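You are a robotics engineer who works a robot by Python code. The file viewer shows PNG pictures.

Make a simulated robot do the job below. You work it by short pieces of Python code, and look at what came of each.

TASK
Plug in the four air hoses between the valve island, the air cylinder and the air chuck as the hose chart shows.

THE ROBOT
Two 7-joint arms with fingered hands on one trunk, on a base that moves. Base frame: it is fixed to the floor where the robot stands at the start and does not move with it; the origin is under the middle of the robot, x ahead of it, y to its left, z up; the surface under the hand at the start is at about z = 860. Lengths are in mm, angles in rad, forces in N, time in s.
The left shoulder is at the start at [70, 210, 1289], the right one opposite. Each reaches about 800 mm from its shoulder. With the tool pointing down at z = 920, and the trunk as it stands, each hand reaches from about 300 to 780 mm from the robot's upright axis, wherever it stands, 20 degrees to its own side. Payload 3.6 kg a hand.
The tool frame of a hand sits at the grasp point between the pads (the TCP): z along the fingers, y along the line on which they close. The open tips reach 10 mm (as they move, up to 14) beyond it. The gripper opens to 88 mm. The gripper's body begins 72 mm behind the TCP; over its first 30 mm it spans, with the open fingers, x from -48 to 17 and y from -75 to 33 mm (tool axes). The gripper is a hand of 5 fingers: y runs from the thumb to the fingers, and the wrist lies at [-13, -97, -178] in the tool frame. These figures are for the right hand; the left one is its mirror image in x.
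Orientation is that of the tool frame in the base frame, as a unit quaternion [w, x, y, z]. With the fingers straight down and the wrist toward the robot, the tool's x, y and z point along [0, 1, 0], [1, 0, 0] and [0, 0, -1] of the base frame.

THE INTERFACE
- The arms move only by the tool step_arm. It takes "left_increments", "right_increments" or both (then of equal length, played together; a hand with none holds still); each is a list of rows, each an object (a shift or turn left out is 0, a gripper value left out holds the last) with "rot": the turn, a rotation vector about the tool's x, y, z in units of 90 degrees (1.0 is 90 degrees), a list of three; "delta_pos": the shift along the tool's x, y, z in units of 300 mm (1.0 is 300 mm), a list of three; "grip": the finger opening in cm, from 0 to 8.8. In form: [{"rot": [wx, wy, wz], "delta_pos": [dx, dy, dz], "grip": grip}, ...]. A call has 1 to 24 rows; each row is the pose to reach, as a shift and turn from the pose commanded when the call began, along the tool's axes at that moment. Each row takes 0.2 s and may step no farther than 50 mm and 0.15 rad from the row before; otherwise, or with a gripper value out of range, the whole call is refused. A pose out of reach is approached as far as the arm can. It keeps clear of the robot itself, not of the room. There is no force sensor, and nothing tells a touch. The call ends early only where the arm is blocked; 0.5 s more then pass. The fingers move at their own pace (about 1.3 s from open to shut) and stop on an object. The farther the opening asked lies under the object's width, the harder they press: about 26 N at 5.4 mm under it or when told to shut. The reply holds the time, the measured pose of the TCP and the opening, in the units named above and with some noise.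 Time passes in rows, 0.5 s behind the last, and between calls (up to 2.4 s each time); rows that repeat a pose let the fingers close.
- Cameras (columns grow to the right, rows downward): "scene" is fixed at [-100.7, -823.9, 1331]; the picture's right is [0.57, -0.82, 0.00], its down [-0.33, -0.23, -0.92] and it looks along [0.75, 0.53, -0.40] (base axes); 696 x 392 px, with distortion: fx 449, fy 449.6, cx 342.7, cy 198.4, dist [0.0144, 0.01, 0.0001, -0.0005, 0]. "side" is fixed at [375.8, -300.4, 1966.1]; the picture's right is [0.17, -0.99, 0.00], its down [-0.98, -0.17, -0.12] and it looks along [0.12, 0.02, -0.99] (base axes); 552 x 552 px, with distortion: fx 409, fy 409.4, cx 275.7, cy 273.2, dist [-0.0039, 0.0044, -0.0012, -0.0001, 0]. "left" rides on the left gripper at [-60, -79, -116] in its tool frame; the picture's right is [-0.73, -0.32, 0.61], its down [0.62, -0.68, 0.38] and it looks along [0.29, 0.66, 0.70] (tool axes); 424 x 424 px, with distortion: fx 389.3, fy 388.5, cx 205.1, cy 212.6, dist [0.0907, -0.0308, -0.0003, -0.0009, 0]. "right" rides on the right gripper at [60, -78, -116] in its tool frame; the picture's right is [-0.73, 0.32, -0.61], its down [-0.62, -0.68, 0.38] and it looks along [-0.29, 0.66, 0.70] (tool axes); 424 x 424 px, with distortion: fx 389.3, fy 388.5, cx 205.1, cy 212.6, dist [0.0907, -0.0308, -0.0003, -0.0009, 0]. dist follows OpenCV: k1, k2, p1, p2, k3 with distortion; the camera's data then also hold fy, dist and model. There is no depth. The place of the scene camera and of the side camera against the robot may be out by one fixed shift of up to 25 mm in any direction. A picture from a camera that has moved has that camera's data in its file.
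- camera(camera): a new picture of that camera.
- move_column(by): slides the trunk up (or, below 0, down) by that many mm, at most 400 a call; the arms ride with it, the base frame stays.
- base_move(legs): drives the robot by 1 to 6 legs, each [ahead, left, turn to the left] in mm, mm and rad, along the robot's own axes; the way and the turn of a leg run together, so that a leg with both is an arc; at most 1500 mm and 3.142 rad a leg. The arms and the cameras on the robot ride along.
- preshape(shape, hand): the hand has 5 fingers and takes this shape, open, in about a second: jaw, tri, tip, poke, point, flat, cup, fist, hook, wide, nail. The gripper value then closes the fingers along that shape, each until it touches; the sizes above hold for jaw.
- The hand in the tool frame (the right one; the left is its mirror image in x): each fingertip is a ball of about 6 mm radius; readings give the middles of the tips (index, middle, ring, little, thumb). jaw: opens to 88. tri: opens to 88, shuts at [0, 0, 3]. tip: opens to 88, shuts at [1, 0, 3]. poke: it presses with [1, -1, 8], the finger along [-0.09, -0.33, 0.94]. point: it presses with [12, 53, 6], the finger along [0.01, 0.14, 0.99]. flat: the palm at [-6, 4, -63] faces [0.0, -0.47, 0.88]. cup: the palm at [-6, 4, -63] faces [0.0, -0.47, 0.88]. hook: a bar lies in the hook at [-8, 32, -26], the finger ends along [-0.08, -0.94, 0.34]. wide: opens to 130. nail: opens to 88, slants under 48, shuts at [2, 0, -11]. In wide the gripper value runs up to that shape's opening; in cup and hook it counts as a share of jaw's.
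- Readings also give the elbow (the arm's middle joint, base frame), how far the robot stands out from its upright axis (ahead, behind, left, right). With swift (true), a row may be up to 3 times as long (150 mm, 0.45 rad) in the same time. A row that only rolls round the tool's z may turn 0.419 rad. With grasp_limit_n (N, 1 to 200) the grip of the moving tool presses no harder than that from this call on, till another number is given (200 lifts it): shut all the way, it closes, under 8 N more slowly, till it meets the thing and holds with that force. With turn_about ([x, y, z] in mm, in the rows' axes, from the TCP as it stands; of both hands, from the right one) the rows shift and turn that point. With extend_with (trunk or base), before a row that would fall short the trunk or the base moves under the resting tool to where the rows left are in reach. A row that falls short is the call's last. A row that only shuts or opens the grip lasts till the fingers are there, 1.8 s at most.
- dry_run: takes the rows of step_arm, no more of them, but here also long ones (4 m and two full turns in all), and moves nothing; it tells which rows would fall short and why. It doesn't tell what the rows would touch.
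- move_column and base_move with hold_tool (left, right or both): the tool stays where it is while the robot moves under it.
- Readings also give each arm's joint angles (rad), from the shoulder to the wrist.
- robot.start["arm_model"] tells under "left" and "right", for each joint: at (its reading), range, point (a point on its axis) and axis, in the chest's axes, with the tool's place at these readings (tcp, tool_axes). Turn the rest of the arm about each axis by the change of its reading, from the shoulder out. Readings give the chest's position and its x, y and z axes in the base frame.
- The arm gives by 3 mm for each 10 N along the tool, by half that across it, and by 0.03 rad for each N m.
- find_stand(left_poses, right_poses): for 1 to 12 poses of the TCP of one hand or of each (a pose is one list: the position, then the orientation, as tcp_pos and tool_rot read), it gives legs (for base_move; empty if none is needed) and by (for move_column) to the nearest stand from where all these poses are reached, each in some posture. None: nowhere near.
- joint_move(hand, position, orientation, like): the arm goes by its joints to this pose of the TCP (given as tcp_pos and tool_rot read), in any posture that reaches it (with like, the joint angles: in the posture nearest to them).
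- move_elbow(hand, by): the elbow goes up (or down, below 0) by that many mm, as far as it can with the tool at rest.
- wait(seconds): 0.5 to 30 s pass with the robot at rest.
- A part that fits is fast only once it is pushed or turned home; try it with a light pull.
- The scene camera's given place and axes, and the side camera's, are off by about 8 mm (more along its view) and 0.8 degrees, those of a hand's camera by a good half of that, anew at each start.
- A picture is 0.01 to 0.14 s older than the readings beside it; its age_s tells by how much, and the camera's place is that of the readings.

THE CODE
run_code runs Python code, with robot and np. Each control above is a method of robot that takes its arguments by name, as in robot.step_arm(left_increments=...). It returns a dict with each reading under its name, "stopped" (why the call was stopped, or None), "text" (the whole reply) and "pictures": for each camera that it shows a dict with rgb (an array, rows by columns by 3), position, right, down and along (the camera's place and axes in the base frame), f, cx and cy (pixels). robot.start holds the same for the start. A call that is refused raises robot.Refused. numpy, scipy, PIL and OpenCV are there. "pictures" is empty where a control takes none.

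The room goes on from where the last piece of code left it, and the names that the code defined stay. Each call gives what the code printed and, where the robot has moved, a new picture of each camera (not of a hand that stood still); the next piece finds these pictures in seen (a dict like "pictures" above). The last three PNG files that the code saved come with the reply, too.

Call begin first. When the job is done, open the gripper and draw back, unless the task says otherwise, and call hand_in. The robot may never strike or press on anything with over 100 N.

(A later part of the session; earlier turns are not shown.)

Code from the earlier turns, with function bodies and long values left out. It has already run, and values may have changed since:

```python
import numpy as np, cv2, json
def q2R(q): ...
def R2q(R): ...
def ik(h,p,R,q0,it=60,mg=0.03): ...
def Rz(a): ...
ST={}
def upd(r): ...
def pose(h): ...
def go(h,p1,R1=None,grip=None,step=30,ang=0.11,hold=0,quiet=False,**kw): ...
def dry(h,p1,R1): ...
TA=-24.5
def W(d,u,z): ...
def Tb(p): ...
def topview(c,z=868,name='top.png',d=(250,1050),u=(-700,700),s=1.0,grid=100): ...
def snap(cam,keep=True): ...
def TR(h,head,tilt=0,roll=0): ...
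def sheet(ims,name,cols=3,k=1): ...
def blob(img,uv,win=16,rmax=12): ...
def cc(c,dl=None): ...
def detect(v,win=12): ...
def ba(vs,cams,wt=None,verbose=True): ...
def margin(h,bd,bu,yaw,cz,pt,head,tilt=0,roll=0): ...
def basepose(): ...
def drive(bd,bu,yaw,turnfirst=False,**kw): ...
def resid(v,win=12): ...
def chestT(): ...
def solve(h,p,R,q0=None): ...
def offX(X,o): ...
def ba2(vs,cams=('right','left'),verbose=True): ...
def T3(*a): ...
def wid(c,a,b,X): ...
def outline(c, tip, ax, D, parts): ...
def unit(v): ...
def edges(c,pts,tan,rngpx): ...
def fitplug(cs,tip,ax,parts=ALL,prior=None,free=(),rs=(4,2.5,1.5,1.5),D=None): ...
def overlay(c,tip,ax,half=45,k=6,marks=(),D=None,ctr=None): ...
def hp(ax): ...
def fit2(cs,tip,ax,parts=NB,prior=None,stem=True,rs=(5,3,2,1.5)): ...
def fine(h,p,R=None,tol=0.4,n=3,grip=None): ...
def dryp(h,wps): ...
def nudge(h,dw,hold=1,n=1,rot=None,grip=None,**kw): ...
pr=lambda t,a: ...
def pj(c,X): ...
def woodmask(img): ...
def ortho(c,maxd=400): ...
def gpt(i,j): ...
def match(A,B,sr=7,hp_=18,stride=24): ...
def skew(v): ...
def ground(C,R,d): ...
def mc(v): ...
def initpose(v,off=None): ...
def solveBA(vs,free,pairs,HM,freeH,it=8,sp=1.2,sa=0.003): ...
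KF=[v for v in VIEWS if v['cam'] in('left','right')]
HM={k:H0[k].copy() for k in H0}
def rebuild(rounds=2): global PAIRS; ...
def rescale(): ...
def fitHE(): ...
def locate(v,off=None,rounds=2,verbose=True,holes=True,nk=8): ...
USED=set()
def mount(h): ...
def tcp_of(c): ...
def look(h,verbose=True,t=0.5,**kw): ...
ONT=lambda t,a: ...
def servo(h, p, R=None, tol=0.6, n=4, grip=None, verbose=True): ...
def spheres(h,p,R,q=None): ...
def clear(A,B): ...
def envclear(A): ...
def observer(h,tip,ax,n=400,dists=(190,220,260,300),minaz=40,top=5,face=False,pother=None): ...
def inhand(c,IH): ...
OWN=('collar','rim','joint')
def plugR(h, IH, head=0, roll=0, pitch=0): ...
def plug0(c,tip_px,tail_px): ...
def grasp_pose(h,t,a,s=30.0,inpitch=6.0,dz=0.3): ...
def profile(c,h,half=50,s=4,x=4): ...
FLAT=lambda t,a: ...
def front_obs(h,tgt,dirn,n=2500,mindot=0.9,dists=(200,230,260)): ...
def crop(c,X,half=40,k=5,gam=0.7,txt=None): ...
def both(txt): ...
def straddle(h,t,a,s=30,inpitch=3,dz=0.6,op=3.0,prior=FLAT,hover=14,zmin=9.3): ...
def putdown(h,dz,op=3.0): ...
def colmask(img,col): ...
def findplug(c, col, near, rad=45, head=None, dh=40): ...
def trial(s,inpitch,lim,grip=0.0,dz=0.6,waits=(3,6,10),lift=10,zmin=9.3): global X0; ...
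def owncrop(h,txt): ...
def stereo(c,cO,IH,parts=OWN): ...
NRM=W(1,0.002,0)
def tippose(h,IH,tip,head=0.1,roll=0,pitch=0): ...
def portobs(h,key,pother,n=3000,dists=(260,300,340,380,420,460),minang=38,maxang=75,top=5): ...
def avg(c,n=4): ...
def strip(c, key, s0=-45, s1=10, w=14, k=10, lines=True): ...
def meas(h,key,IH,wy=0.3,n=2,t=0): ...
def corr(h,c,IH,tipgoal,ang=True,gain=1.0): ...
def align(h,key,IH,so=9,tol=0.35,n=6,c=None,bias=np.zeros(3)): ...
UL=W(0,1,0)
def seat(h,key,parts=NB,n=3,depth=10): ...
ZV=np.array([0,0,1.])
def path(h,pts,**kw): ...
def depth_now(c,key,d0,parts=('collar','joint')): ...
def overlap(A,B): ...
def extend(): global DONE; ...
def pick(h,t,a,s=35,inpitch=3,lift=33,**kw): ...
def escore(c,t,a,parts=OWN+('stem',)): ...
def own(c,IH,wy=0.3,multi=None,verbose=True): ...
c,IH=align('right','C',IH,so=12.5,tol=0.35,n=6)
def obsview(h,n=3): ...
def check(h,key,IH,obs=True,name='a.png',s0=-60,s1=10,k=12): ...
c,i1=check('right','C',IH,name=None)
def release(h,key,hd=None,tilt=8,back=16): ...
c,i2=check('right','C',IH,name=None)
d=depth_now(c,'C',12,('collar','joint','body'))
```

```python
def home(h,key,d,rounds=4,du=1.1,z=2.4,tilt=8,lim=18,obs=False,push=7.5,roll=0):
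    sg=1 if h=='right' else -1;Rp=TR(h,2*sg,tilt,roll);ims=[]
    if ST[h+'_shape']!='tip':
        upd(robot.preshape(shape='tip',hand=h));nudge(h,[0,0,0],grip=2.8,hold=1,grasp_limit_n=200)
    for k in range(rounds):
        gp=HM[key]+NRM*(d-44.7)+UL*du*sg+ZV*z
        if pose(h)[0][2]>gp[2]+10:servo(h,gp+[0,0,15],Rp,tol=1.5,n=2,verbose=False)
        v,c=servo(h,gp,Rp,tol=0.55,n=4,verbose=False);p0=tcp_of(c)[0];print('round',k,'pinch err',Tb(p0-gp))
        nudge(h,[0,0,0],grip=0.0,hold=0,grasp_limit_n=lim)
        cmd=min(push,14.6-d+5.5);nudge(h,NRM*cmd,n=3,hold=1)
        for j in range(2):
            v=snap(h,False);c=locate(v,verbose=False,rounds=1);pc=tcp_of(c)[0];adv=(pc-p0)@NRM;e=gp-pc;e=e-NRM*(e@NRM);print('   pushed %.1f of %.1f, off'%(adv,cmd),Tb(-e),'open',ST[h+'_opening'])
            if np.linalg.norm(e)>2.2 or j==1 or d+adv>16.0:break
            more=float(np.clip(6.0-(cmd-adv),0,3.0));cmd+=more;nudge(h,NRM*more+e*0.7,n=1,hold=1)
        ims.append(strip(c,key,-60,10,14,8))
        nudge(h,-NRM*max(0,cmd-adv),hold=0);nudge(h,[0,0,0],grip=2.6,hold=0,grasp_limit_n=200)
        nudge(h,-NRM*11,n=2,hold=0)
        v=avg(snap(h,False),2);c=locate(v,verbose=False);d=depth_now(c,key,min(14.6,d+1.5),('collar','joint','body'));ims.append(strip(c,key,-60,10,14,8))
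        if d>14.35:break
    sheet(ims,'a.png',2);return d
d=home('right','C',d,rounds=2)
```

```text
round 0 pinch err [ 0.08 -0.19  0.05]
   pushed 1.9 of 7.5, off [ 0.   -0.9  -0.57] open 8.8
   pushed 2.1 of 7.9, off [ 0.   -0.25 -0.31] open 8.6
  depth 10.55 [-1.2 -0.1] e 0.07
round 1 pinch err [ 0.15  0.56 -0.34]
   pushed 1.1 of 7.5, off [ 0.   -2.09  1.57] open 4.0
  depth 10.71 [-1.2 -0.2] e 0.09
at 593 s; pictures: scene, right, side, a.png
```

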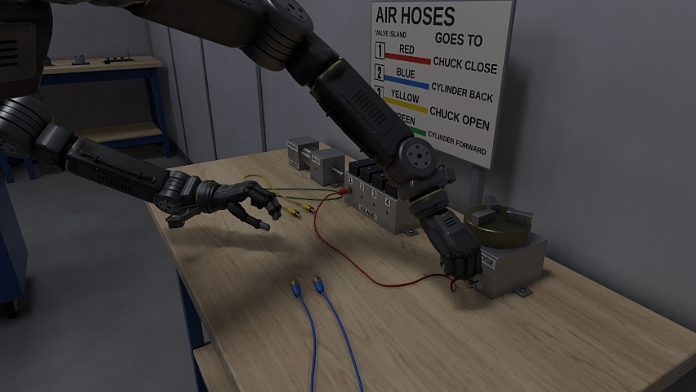

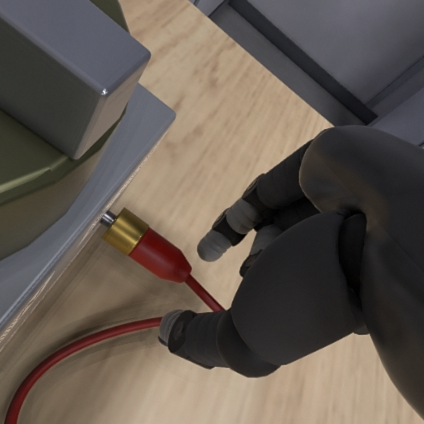

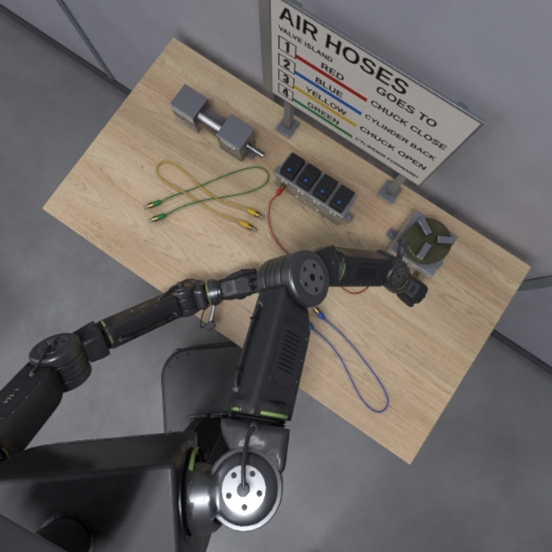

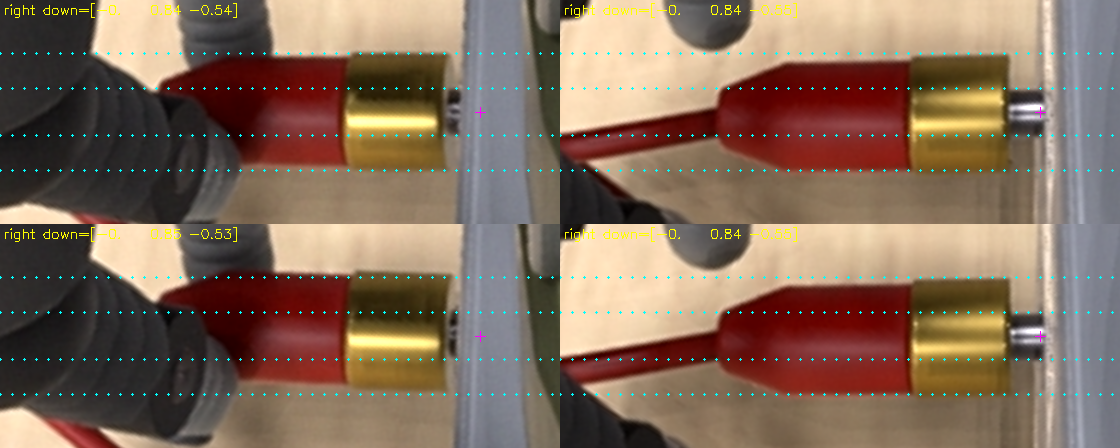

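```python
def push1(h,key,d,s=44.0,du=1.1,z=2.2,tilt=8,lim=24,push=10.0,twist=0,n=3,hold=1,roll=0):
    sg=1 if h=='right' else -1;Rp=TR(h,2*sg,tilt,roll)
    gp=HM[key]+NRM*(d-s)+UL*du*sg+ZV*z
    if pose(h)[0][2]>gp[2]+10:servo(h,gp+[0,0,15],Rp,tol=1.5,n=2,verbose=False)
    v,c=servo(h,gp,Rp,tol=0.55,n=4,verbose=False);p0,R0=tcp_of(c)
    nudge(h,[0,0,0],grip=0.0,hold=0,grasp_limit_n=lim)
    tw=NRM*np.radians(twist);ta=(R0.T@(HM[key]+NRM*(d-s)-p0)).tolist()
    nudge(h,NRM*push,rot=tw,n=n,hold=hold,turn_about=ta)
    v=snap(h,False);c=locate(v,verbose=False,rounds=1);pc=tcp_of(c)[0];adv=(pc-p0)@NRM
    print('pinch err',Tb(p0-gp),'pushed %.1f of %.1f'%(adv,push),'off',Tb(pc-gp)[1:],'open',ST[h+'_opening'],[ST[h+'_fingertips'][i] for i in(0,4)])
    ims=[strip(c,key,-60,10,14,8)]
    nudge(h,-NRM*max(0,push-adv),hold=0);nudge(h,[0,0,0],grip=2.6,hold=0,grasp_limit_n=200)
    nudge(h,-NRM*11,rot=-tw,n=3,hold=0)
    v=avg(snap(h,False),2);c=locate(v,verbose=False);d=depth_now(c,key,min(14.6,d+1.5),('collar','joint','body'));ims.append(strip(c,key,-60,10,14,8))
    return d,ims
d,ims=push1('right','C',d,du=1.6);sheet(ims,'a.png',2)
```

```text
pinch err [-0.13 -0.11  0.01] pushed 4.2 of 10.0 off [-1.35  0.76] open 5.2 [[1.3, 9.5, 3.2], [-1.1, -9.4, 1.8]]
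  depth 14.70 [-0.8 -0.5] e 0.13
at 605 s; pictures: scene, right, side, a.png
```

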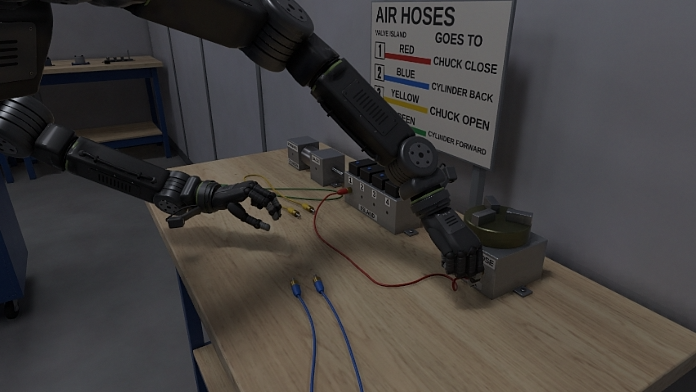

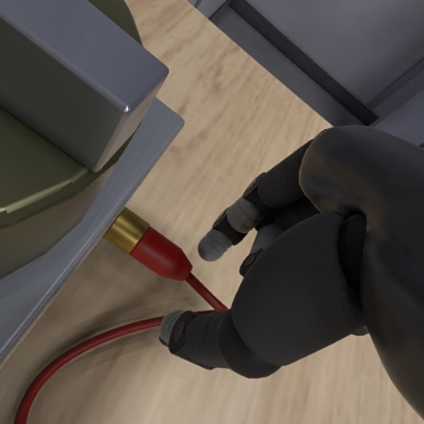

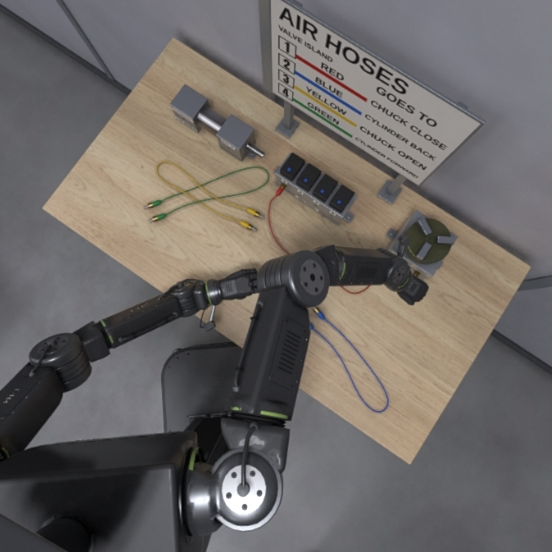

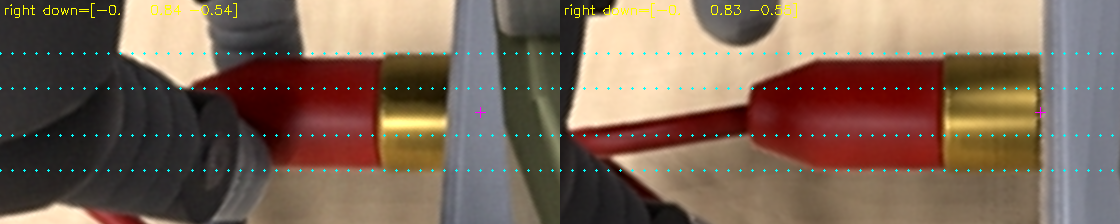

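```python
def CH(h,x,y,z,head,tilt=0,roll=0):
    bd,bu,yaw=basepose();p=W(bd,bu,0)+Rz(yaw+TA)@np.array([x,y,0.]);p[2]=z;return p,TR(h,head+yaw,tilt,roll)
def jmove(h,p,R,like):
    cp,cR=chestT();q,ok=ik(h,cR.T@(p-cp),cR.T@R,np.array(like,float));print('like',q,ok)
    r=upd(robot.joint_move(hand=h,position=[float(x) for x in p],orientation=R2q(R),like=[float(x) for x in q]));print(h,Tb(pose(h)[0]),ST[h+'_joint angles']);return r
def neutral(h,joint=False,z=1040):
    sg=1 if h=='right' else -1;p,R=CH(h,450,-270*sg,z,85*sg,0,-25*sg)
    if joint:jmove(h,p,R,[0.0,0.4,0.0,1.9,0,-1.0,0.5*sg])
    else:
        d_=dry(h,p,R).split('\n')[0];print(d_)
        if d_.startswith('every'):go(h,p,R)
nudge('right',[0,0,40],n=3,hold=0);go('right',W(660,-345,1000),TR('right',20,8,0))
upd(robot.preshape(shape='tri',hand='right'));nudge('right',[0,0,0],grip=2.0,hold=0)
go('left',W(480,130,1000),TR('left',-100,0,40));neutral('left')
go('right',W(560,-345,1050),TR('right',40,8,-10))
neutral('right',True)
```

```text
right at [ 458.  -587.9 1000.3] err [ 0.49 -0.27  0.3 ] [-0.03  0.08  0.02] open 28.5 q [ 1.86  0.35  2.5   1.93  0.39 -0.29 -2.04]
left at [489.5 -82.8 999.7] err [-1.19 -2.04 -0.3 ] [-0.02  0.45  0.04] open 18.6 q [ 0.28  0.36 -0.98  1.75  0.05 -0.29  0.39]
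every row is in reach
left at [ 396.4  261.8 1042.4] err [ 2.79 -2.24  2.4 ] [-0.14 -0.32  0.05] open 18.6 q [-0.29  0.6  -0.12  2.26 -0.09 -0.9   0.71]
right at [ 367.3 -547.  1048.8] err [ 0.79 -0.84 -1.2 ] [ 0.1  -0.25  0.26] open 19.7 q [ 1.88  0.33  2.48  2.44  0.17 -1.03 -2.05]
like [-0.32  0.43  0.    2.26  0.01 -0.88  0.46] True
right [ 592.87  -12.02 1040.5 ] [-0.319, 0.415, 0.009, 2.26, 0.007, -0.874, 0.445]
at 623 s; pictures: scene, right, left, side
```

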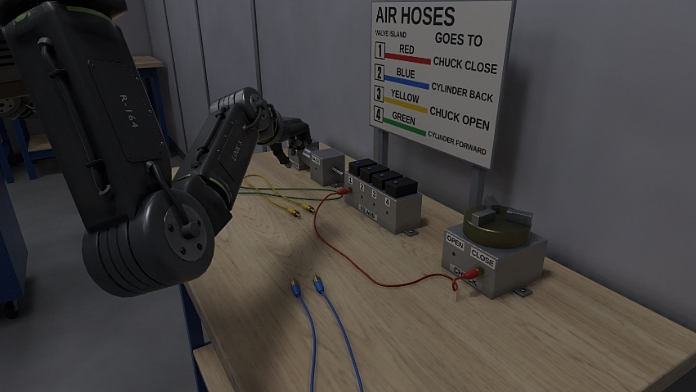

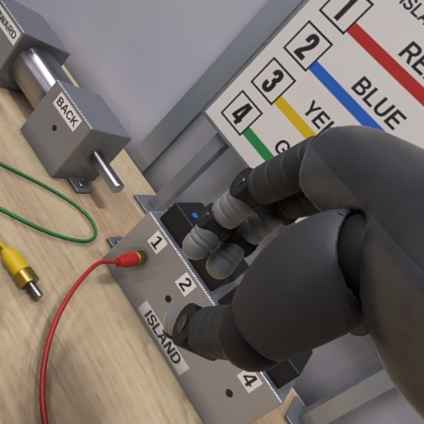

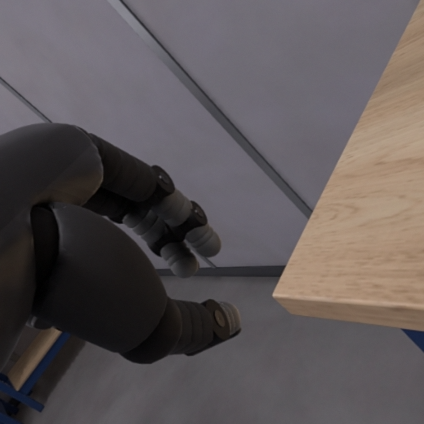

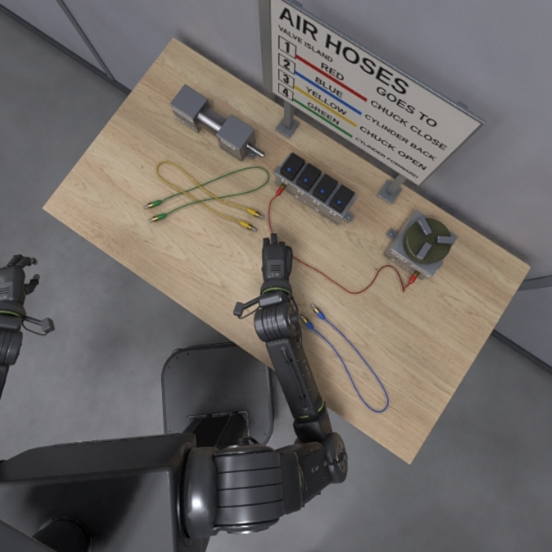

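```python
r=drive(66,-245,-40)
for st in [(66,-245,-40,1370)]:
    print(margin('left',*st,(755,-27.6,904),8,3),margin('left',*st,(683,107,870),-85,3),margin('left',*st,(642,100,870),-85,3))
nudge('left',[0,0,0],grip=3.0,hold=0)
nv=[]
for pt,hd,tl,rl in [((620,110,950),-70,0,10),((660,160,915),-85,0,0),((700,150,910),-85,0,0)]:
    d_=dry('left',W(*pt),TR('left',hd,tl,rl))
    if not d_.startswith('every'):print(pt,d_);continue
    go('left',W(*pt),TR('left',hd,tl,rl));v,c=look('left');KF.append(v);nv.append(v)
sheet(nv,'a.png',3)
```

```text
base [  60.43 -244.01  -39.79] L [ 580.99 -333.93 1041.5 ] R [ 235.27 -746.55 1039.7 ]
(np.float64(0.47), array([ 1.08,  0.21,  1.92,  0.82, -2.09, -0.95,  1.66])) (np.float64(0.72), array([-0.43,  0.59,  0.72,  1.22,  0.83, -0.68, -0.06])) (np.float64(0.66), array([-0.49,  0.43,  0.83,  1.4 ,  0.75, -0.75, -0.09]))
left at [ 610.9 -157.8  951.3] err [ 1.11 -0.79  1.3 ] [-0.1  0.1  0.1] open 27.8 q [-0.91  0.56  0.71  1.81  0.23 -0.72  0.99]
loc n 207 e 0.76 holes ['2'] 0.05 dC [-2.54 -0.3  -0.38] dR [-0.04 -0.01 -0.02]
left at [ 666.6 -128.3  914. ] err [-0.33 -0.2  -1.  ] [-0.19 -0.13  0.12] open 27.8 q [-1.04  1.02  0.49  1.31  1.09 -0.29  0.45]
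loc n 280 e 0.53 holes [] 0.00 dC [-0.09 -0.51  1.03] dR [0.08 0.03 0.14]
left at [ 698.5 -153.6  909. ] err [-0.68  0.19 -1.  ] [-0.16  0.03 -0.04] open 27.8 q [-0.82  1.08  0.34  1.16  1.22 -0.32  0.32]
loc n 364 e 0.59 holes [] 0.00 dC [ 0.89  0.06 -0.29] dR [0.05 0.02 0.06]
at 638 s; pictures: scene, right, left, side, a.png
```

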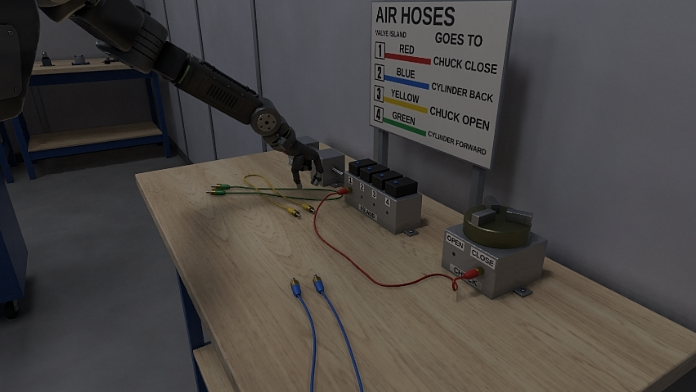

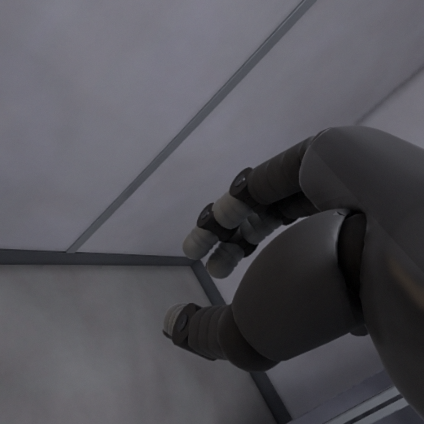

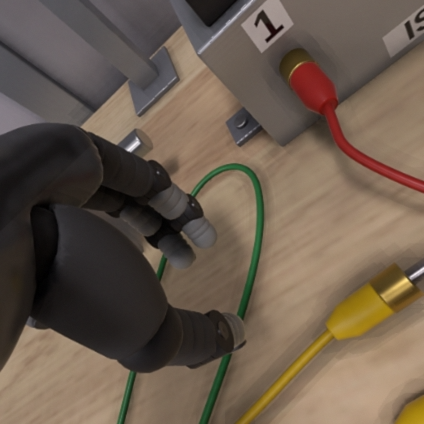

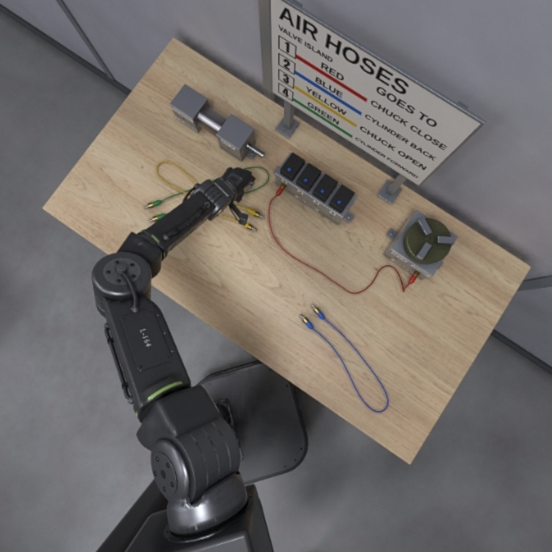

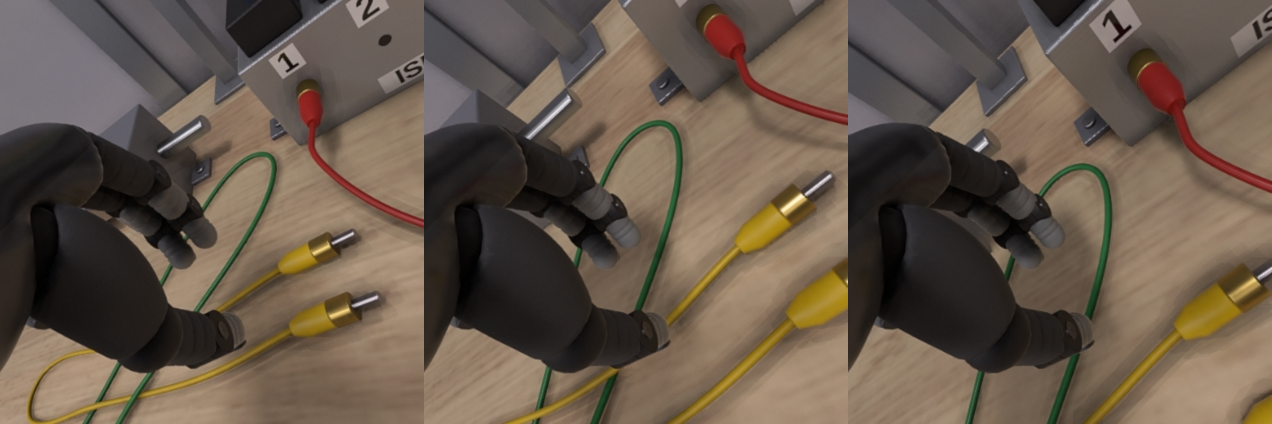

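```python
sv=snap('side',False); topview(sv,z=880,name='top.png',d=(350,950),u=(-650,650),s=1.0)
sheet(nv,'b.png',3)
print({k:ST[k] for k in ST if 'left' in k})
```

```text
{'left_tcp_pos': [698.2, -153.6, 908.7], 'left_tool_rot': [0.001, 0.817, 0.577, -0.001], 'left_opening': 27.8, 'left_shape': 'tri', 'left_fingertips': [[-6.8, 21.6, 3.3], [6.6, 21.1, 2.6], [20.9, -4.7, -46.6], [29.5, -7.1, -52.4], [-0.2, -22.2, 3.0]], 'left_joint angles': [-0.819, 1.08, 0.34, 1.155, 1.22, -0.323, 0.318], 'left_elbow': [387.2, -30.5, 1260.2], 'trunk travel left (down, up)': [-906.0, 34.0], "left joints allow a turn about the tool's z of": [0.0, 0.0]}
at 638 s; pictures: top.png, b.png
```

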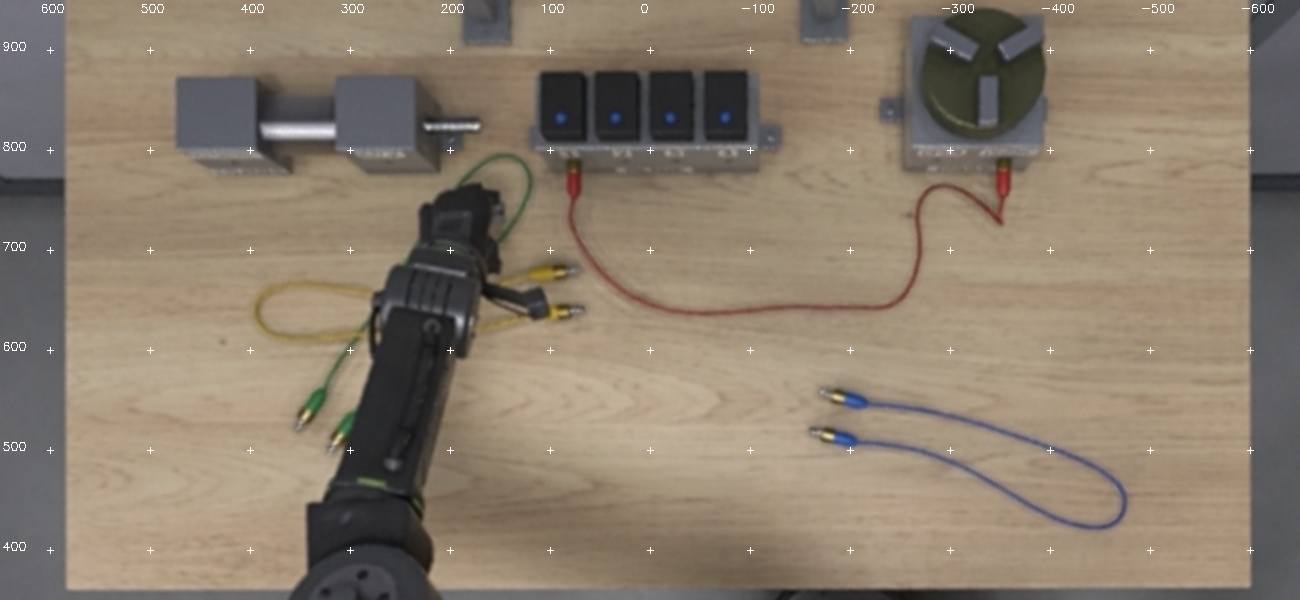

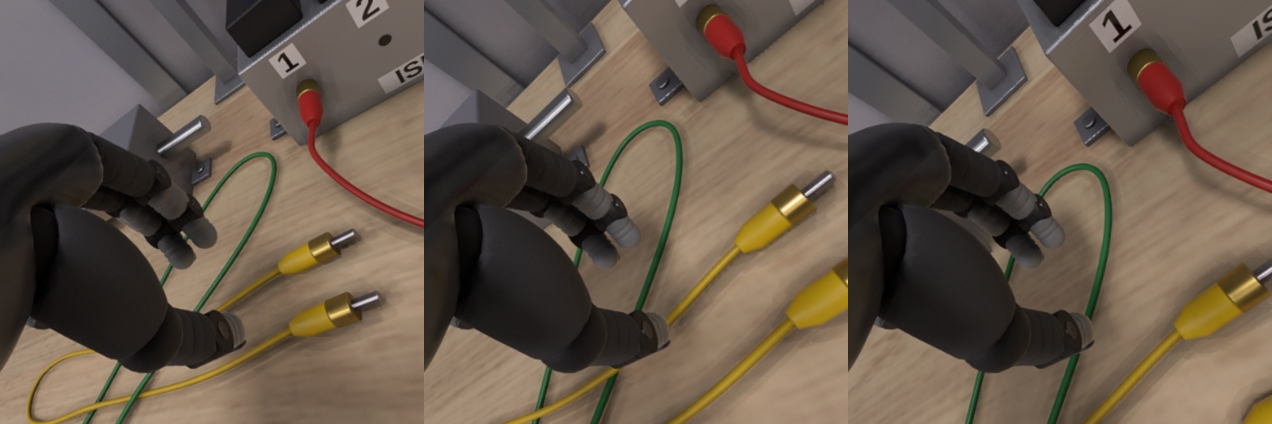

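```python
extend()
c0,c1,c2=[mc(v) for v in nv]
t,a=plug0(c0,(355,236),(280,269));Y1=fit2([c0,c1],t,a,prior=FLAT,stem=False);print(Tb(Y1[0]),hp(Y1[1]),Y1[2])
t,a=plug0(c0,(381,298),(290,329));Y2=fit2([c0],t,a,prior=FLAT,stem=False);print(Tb(Y2[0]),hp(Y2[1]),Y2[2])
sheet([overlay(c0,Y1[0],Y1[1],50,4),overlay(c1,Y1[0],Y1[1],66,3),overlay(c0,Y2[0],Y2[1],50,4)],'a.png')
g,R=grasp_pose('left',Y1[0],Y1[1],35,3,1.0)
pi=HM['3']-NRM*55-NRM*35
print(dryp('left',[(g+[0,0,20],R),(g,R),(g+[0,0,35],R),(W(665,40,905),TR('left',-45,3)),(pi,TR('left',-10,3)),(pi+NRM*65,TR('left',-10,3))]))
print(IH)
```

```text
7910 0.46 0.055 scale 1.0010 time 8 {'1': [778.12, 72.46, 901.95], '2': [778.19, 22.47, 901.99], '3': [778.25, -27.53, 902.02], '4': [778.46, -77.54, 901.95], 'B': [777.44, 252.27, 901.99], 'C': [778.97, -344.82, 902.02], 'F': [777.32, 402.21, 901.76], 'O': [778.81, -280.78, 902.0]}
[680.48  72.52 867.9 ] (np.float64(-83.2), np.float64(1.2)) 0.15136065576688892
[640.46  68.46 867.87] (np.float64(-83.7), np.float64(1.2)) 0.08626331865776546
every row is in reach
{'t': array([34.68, -9.63,  6.  ]), 'a': array([ 0.97, -0.21,  0.08]), 'score': 0.5513476666519344}
at 638 s; pictures: scene, side, a.png
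```

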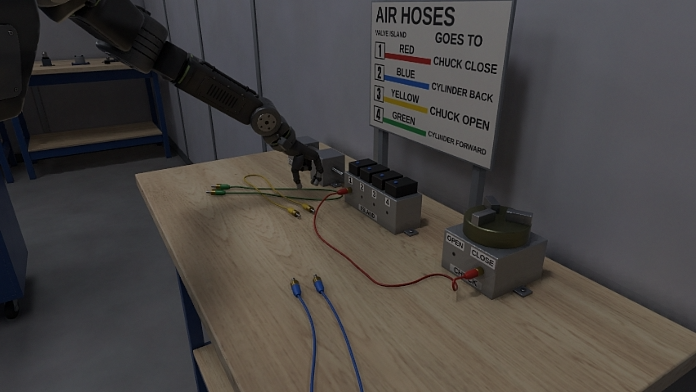

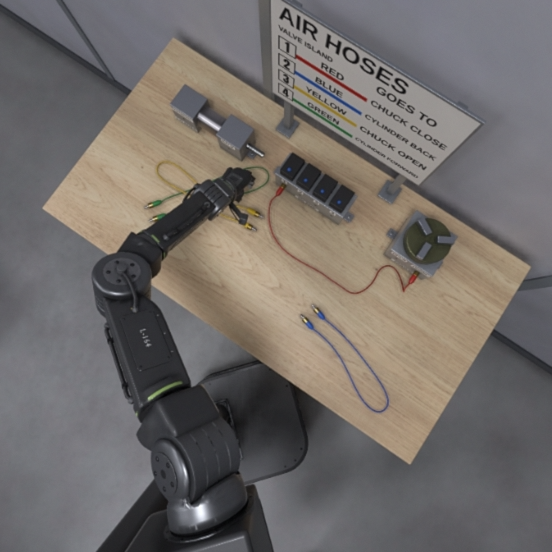

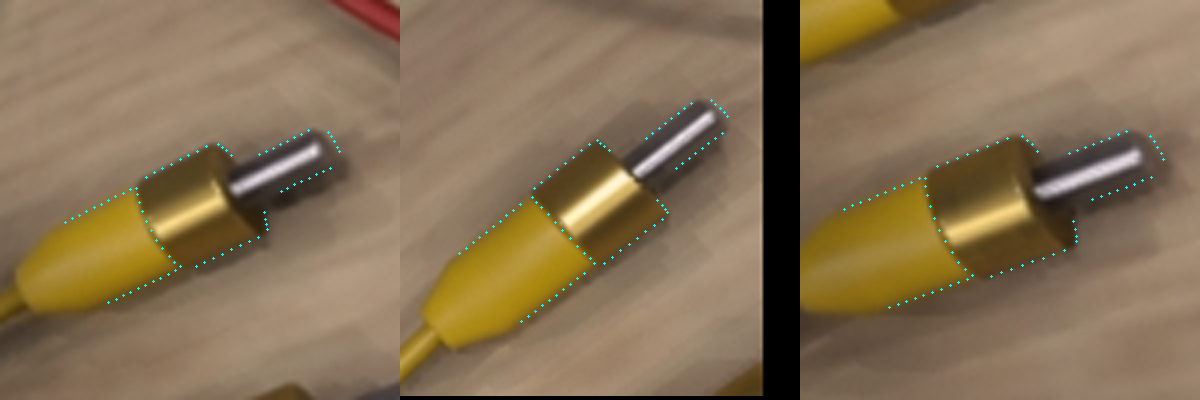

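```python
out=straddle('left',Y1[0],Y1[1],s=35,inpitch=3,dz=1.0,zmin=9.2,op=2.8)
if out:
    IH,v,c=out
    pc,Rg=tcp_of(c)
    marks=[pc+Rg@np.array(ST['left_fingertips'][i]) for i in (0,1,4)]
    sheet([overlay(c,*inhand(c,IH),90,5,marks=marks)],'a.png',1)
    print(ST['left_joint angles'])
```

```text
hover: plug [680.53  72.57 867.91] (np.float64(-83.0), np.float64(1.3)) e 0.09 moved 0.1
down: tcp [676.69 107.57 870.49] err [-0.45 -0.15 -1.29] plug in hand [-35.05  -0.29   5.24] [-1.    0.01  0.06] e 0.12
[-0.693, 0.941, 0.284, 1.201, 0.986, -0.319, 0.478]
at 647 s; pictures: scene, left, side, a.png
```

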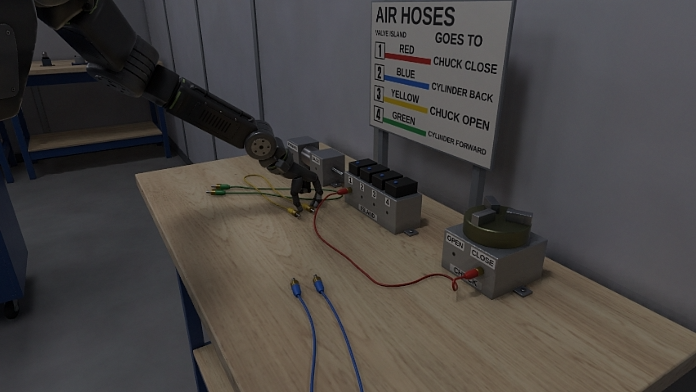

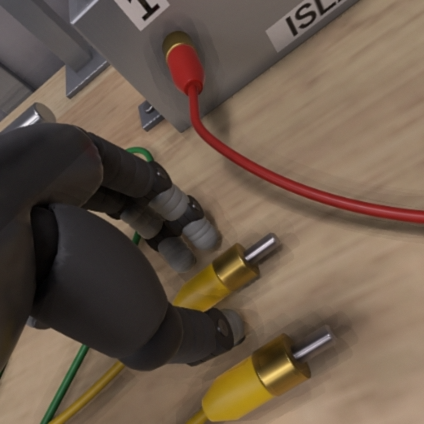

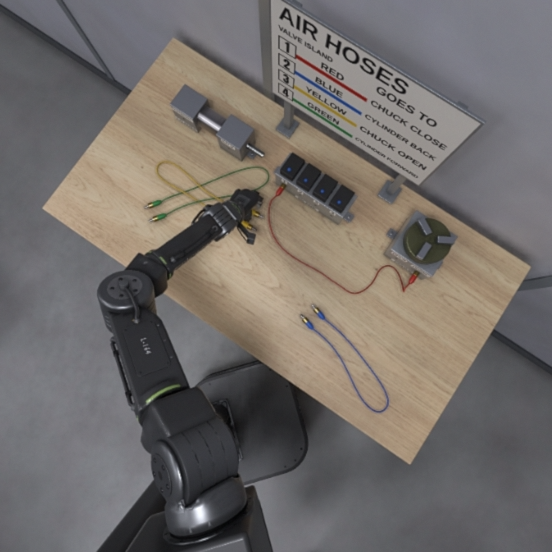

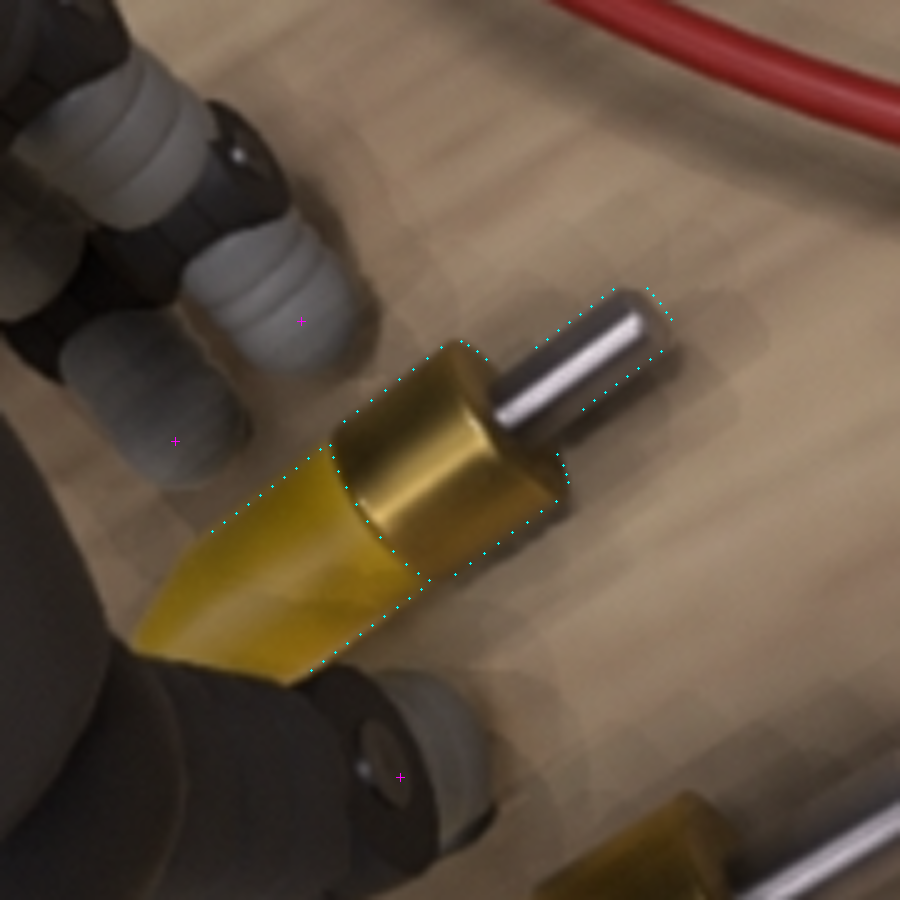

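```python
h='left'
nudge(h,[0,0,0],grip=0.0,hold=4,grasp_limit_n=4)
ims=[owncrop(h,'closed')]
nudge(h,[0,0,33],n=4,hold=0)
v=snap(h,False);c=locate(v,verbose=False);IH=own(c,IH,wy=0.3);ims.append(overlay(c,*inhand(c,IH),66,3))
print('opening',ST[h+'_opening']);sheet(ims,'a.png',2)
```

```text
closed 11.5 [[-8.0, 12.2, 3.3], [7.2, 12.7, 2.4], [-0.2, -10.6, 1.8]]
own [-33.93  -0.99   5.53] [-0.995, -0.084, 0.049] grip pt [0.  1.9 3.9] score 0.68
opening 10.9
at 649 s; pictures: scene, left, side, a.png
```

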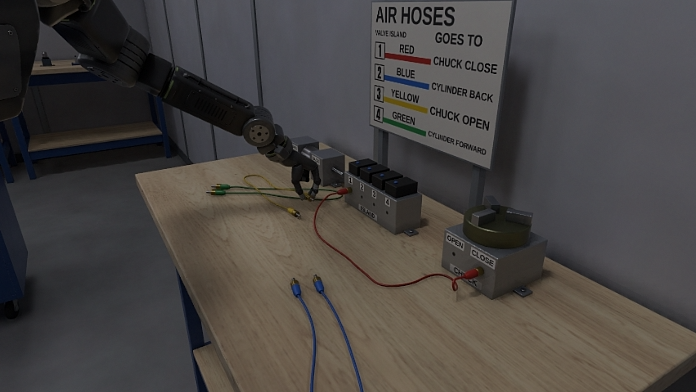

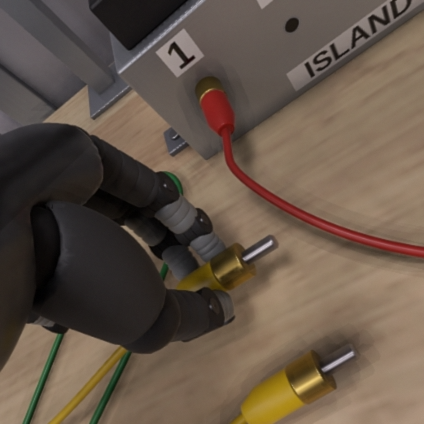

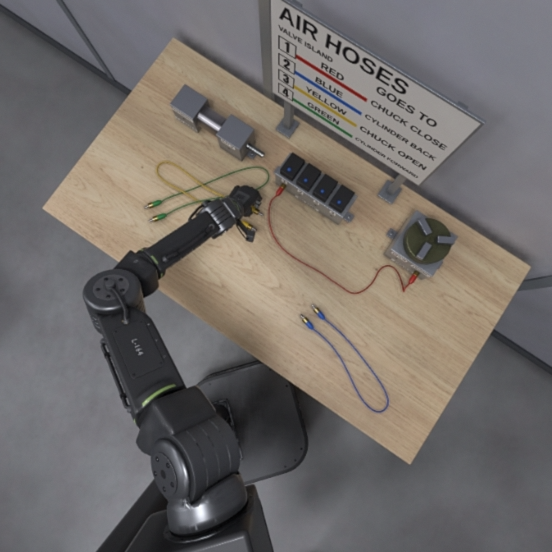

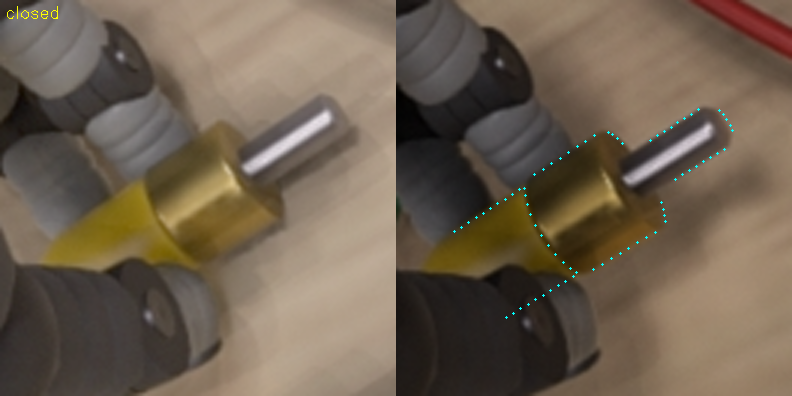

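```python
k='3'
p1,R1=W(655,55,912),plugR(h,IH,-70)
p2,R2=W(660,-5,910),plugR(h,IH,-35)
p3,R3=tippose(h,IH,HM[k]-NRM*55)
print(dryp(h,[(p1,R1),(p2,R2),(p3,R3),(p3+NRM*65,R3)]))
go(h,p1,R1,step=15,ang=0.08,quiet=True);ims=[owncrop(h,'1')]
go(h,p2,R2,step=15,ang=0.08,quiet=True);ims.append(owncrop(h,'2'))
go(h,p3,R3,step=15,ang=0.08)
c,IH,t,a=meas(h,k,IH,t=0.5);ims.append(overlay(c,t,a,66,3));sheet(ims,'a.png',3)
```

```text
every row is in reach
1 10.9 [[-8.0, 12.2, 3.3], [7.4, 12.9, 3.0], [-0.1, -10.7, 3.2]]
left at [ 601.6 -278.8  910.1] err [ 3.1  -0.55  0.1 ] [ 0.2   0.33 -0.09] open 10.8 q [-0.13  0.28  0.59  1.65 -0.27 -1.42  1.22]
2 10.8 [[-8.5, 11.3, 3.3], [7.4, 12.9, 3.0], [-0.1, -10.7, 3.2]]
left at [ 613.  -312.2  905.2] err [-1.82  0.49 -0.68] [ 0.   -0.11 -0.  ] open 10.8 q [ 0.48  0.03  1.03  1.3  -1.01 -1.42  1.43]
own [-34.46  -2.52   5.07] [-0.989, -0.143, 0.036] grip pt [0.  2.5 3.8] score 0.47
  tip-hole [-55.72  -4.14  -0.57] head/pitch [-3.2  0.8] n 650
at 656 s; pictures: scene, left, side, a.png
```

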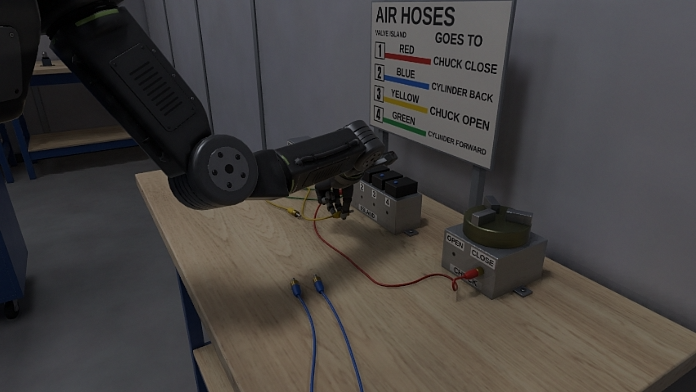

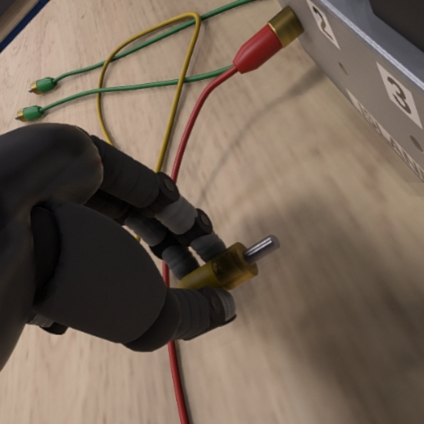

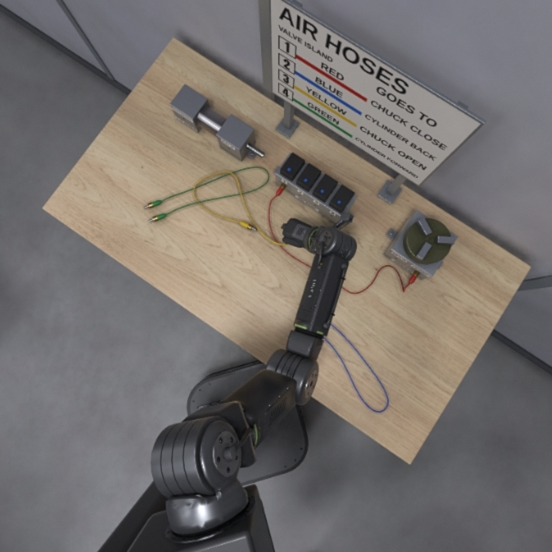

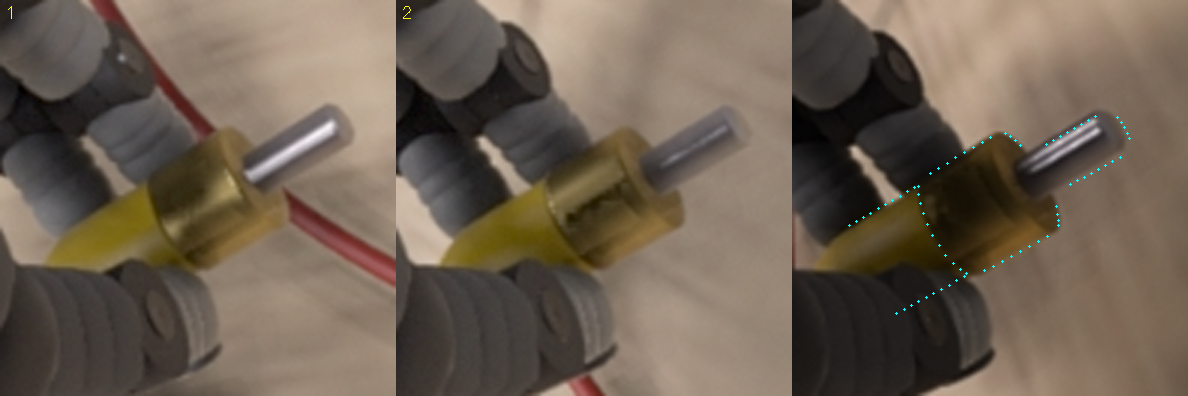

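```python
upd(robot.move_elbow(hand='left',by=70));print(ST['left_joint angles'],ST['left_elbow'])
po,Ro=W(532,-27.5-290,935),TR('right',132,0,-51)
print(Tb(pose('right')[0]),ST['right_joint angles'])
print(dryp('right',[(W(450,-450,1000),Ro),(po,Ro)]))
print(solve('right',po,Ro))
A=spheres('right',po,Ro,solve('right',po,Ro)[1]);B=spheres('left',*pose('left'),np.array(ST['left_joint angles']));print(clear(A,B),envclear(A))
```

```text
[0.881, -0.068, 1.625, 1.299, -1.536, -0.995, 1.29] [284.5, -432.7, 1175.4]
[ 236.9  -747.24 1039.5 ] [-0.323, 0.417, 0.01, 2.262, 0.009, -0.876, 0.445]
every row is in reach
(np.float64(0.3333390112301379), array([ 0.67, -0.07, -1.56,  0.81,  0.15,  0.58,  0.55]))
108.47798247025418 49.438726543491384
at 657 s; pictures: scene, side
```

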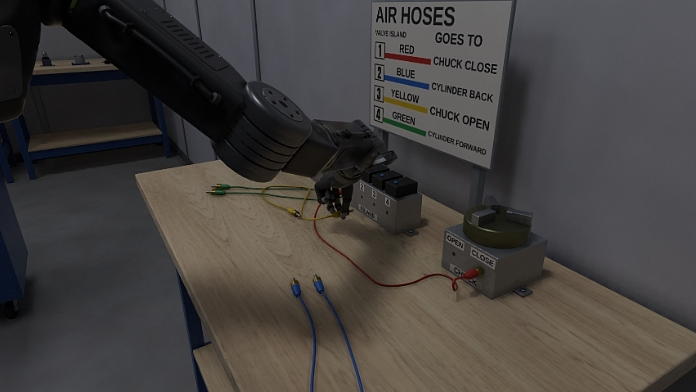

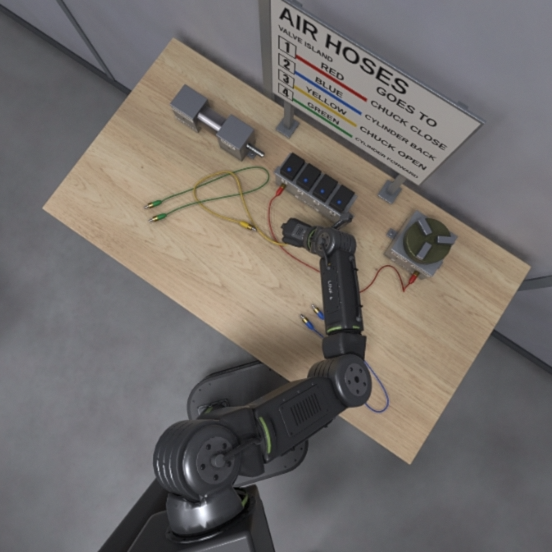

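```python
go('right',W(450,-450,1000),Ro,quiet=True);go('right',po,Ro)
c,IH=align(h,k,IH,so=20,tol=0.8,n=2)
c,ims=check(h,k,IH,obs=True,name=None)
co=obsview('right')
t,a=inhand(c,IH)
t2,a2,e=fit2([c,co],t,a,[OWN,('collar','rim')],stem=True,rs=(3,2,1.5));print('stereo',Tb(t2-HM[k]),hp(a2),e)
sheet([overlay(c,t,a,66,4,marks=[HM[k]]),overlay(co,t,a,33,8,marks=[HM[k]]),overlay(c,t2,a2,66,4,marks=[HM[k]]),overlay(co,t2,a2,33,8,marks=[HM[k]])],'a.png',2)
sheet(ims,'b.png',2)
```

```text
right at [ 352.8 -509.3  931.7] err [ 0.37  0.23 -3.3 ] [-0.27  0.1   0.05] open 19.7 q [ 0.72 -0.07 -1.69  0.81  0.37  0.58  0.43]
own [-34.46  -3.16   2.9 ] [-0.987, -0.159, -0.03] grip pt [0.  2.4 4. ] score 0.41
  tip-hole [-55.84  -4.27   1.21] head/pitch [-4.1  4.6] n 653
own [-34.33  -4.17   3.27] [-0.984, -0.178, 0.003] grip pt [0.  2.  3.2] score 0.44
  tip-hole [-20.4   -0.21  -0.73] head/pitch [-1.  -1.9] n 299
own [-34.37  -4.14   3.41] [-0.985, -0.175, 0.009] grip pt [0.  2.  3.1] score 0.46
  tip-hole [-20.55   0.42  -0.43] head/pitch [-0.  -0.6] n 342
tcp [723.13 -29.06 905.05] read [724.09 -27.72 904.2 ] tip if no slip [-20.55   0.43  -0.41] n 342 open 12.4 [[-8.4, 11.4, 3.3], [7.4, 12.9, 3.0], [0.4, -11.2, 1.9]]
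stereo [-20.63   0.29  -0.2 ] (np.float64(-0.7), np.float64(0.5)) 0.17617377348363242
at 666 s; pictures: scene, right, left, side, a.png, b.png
```

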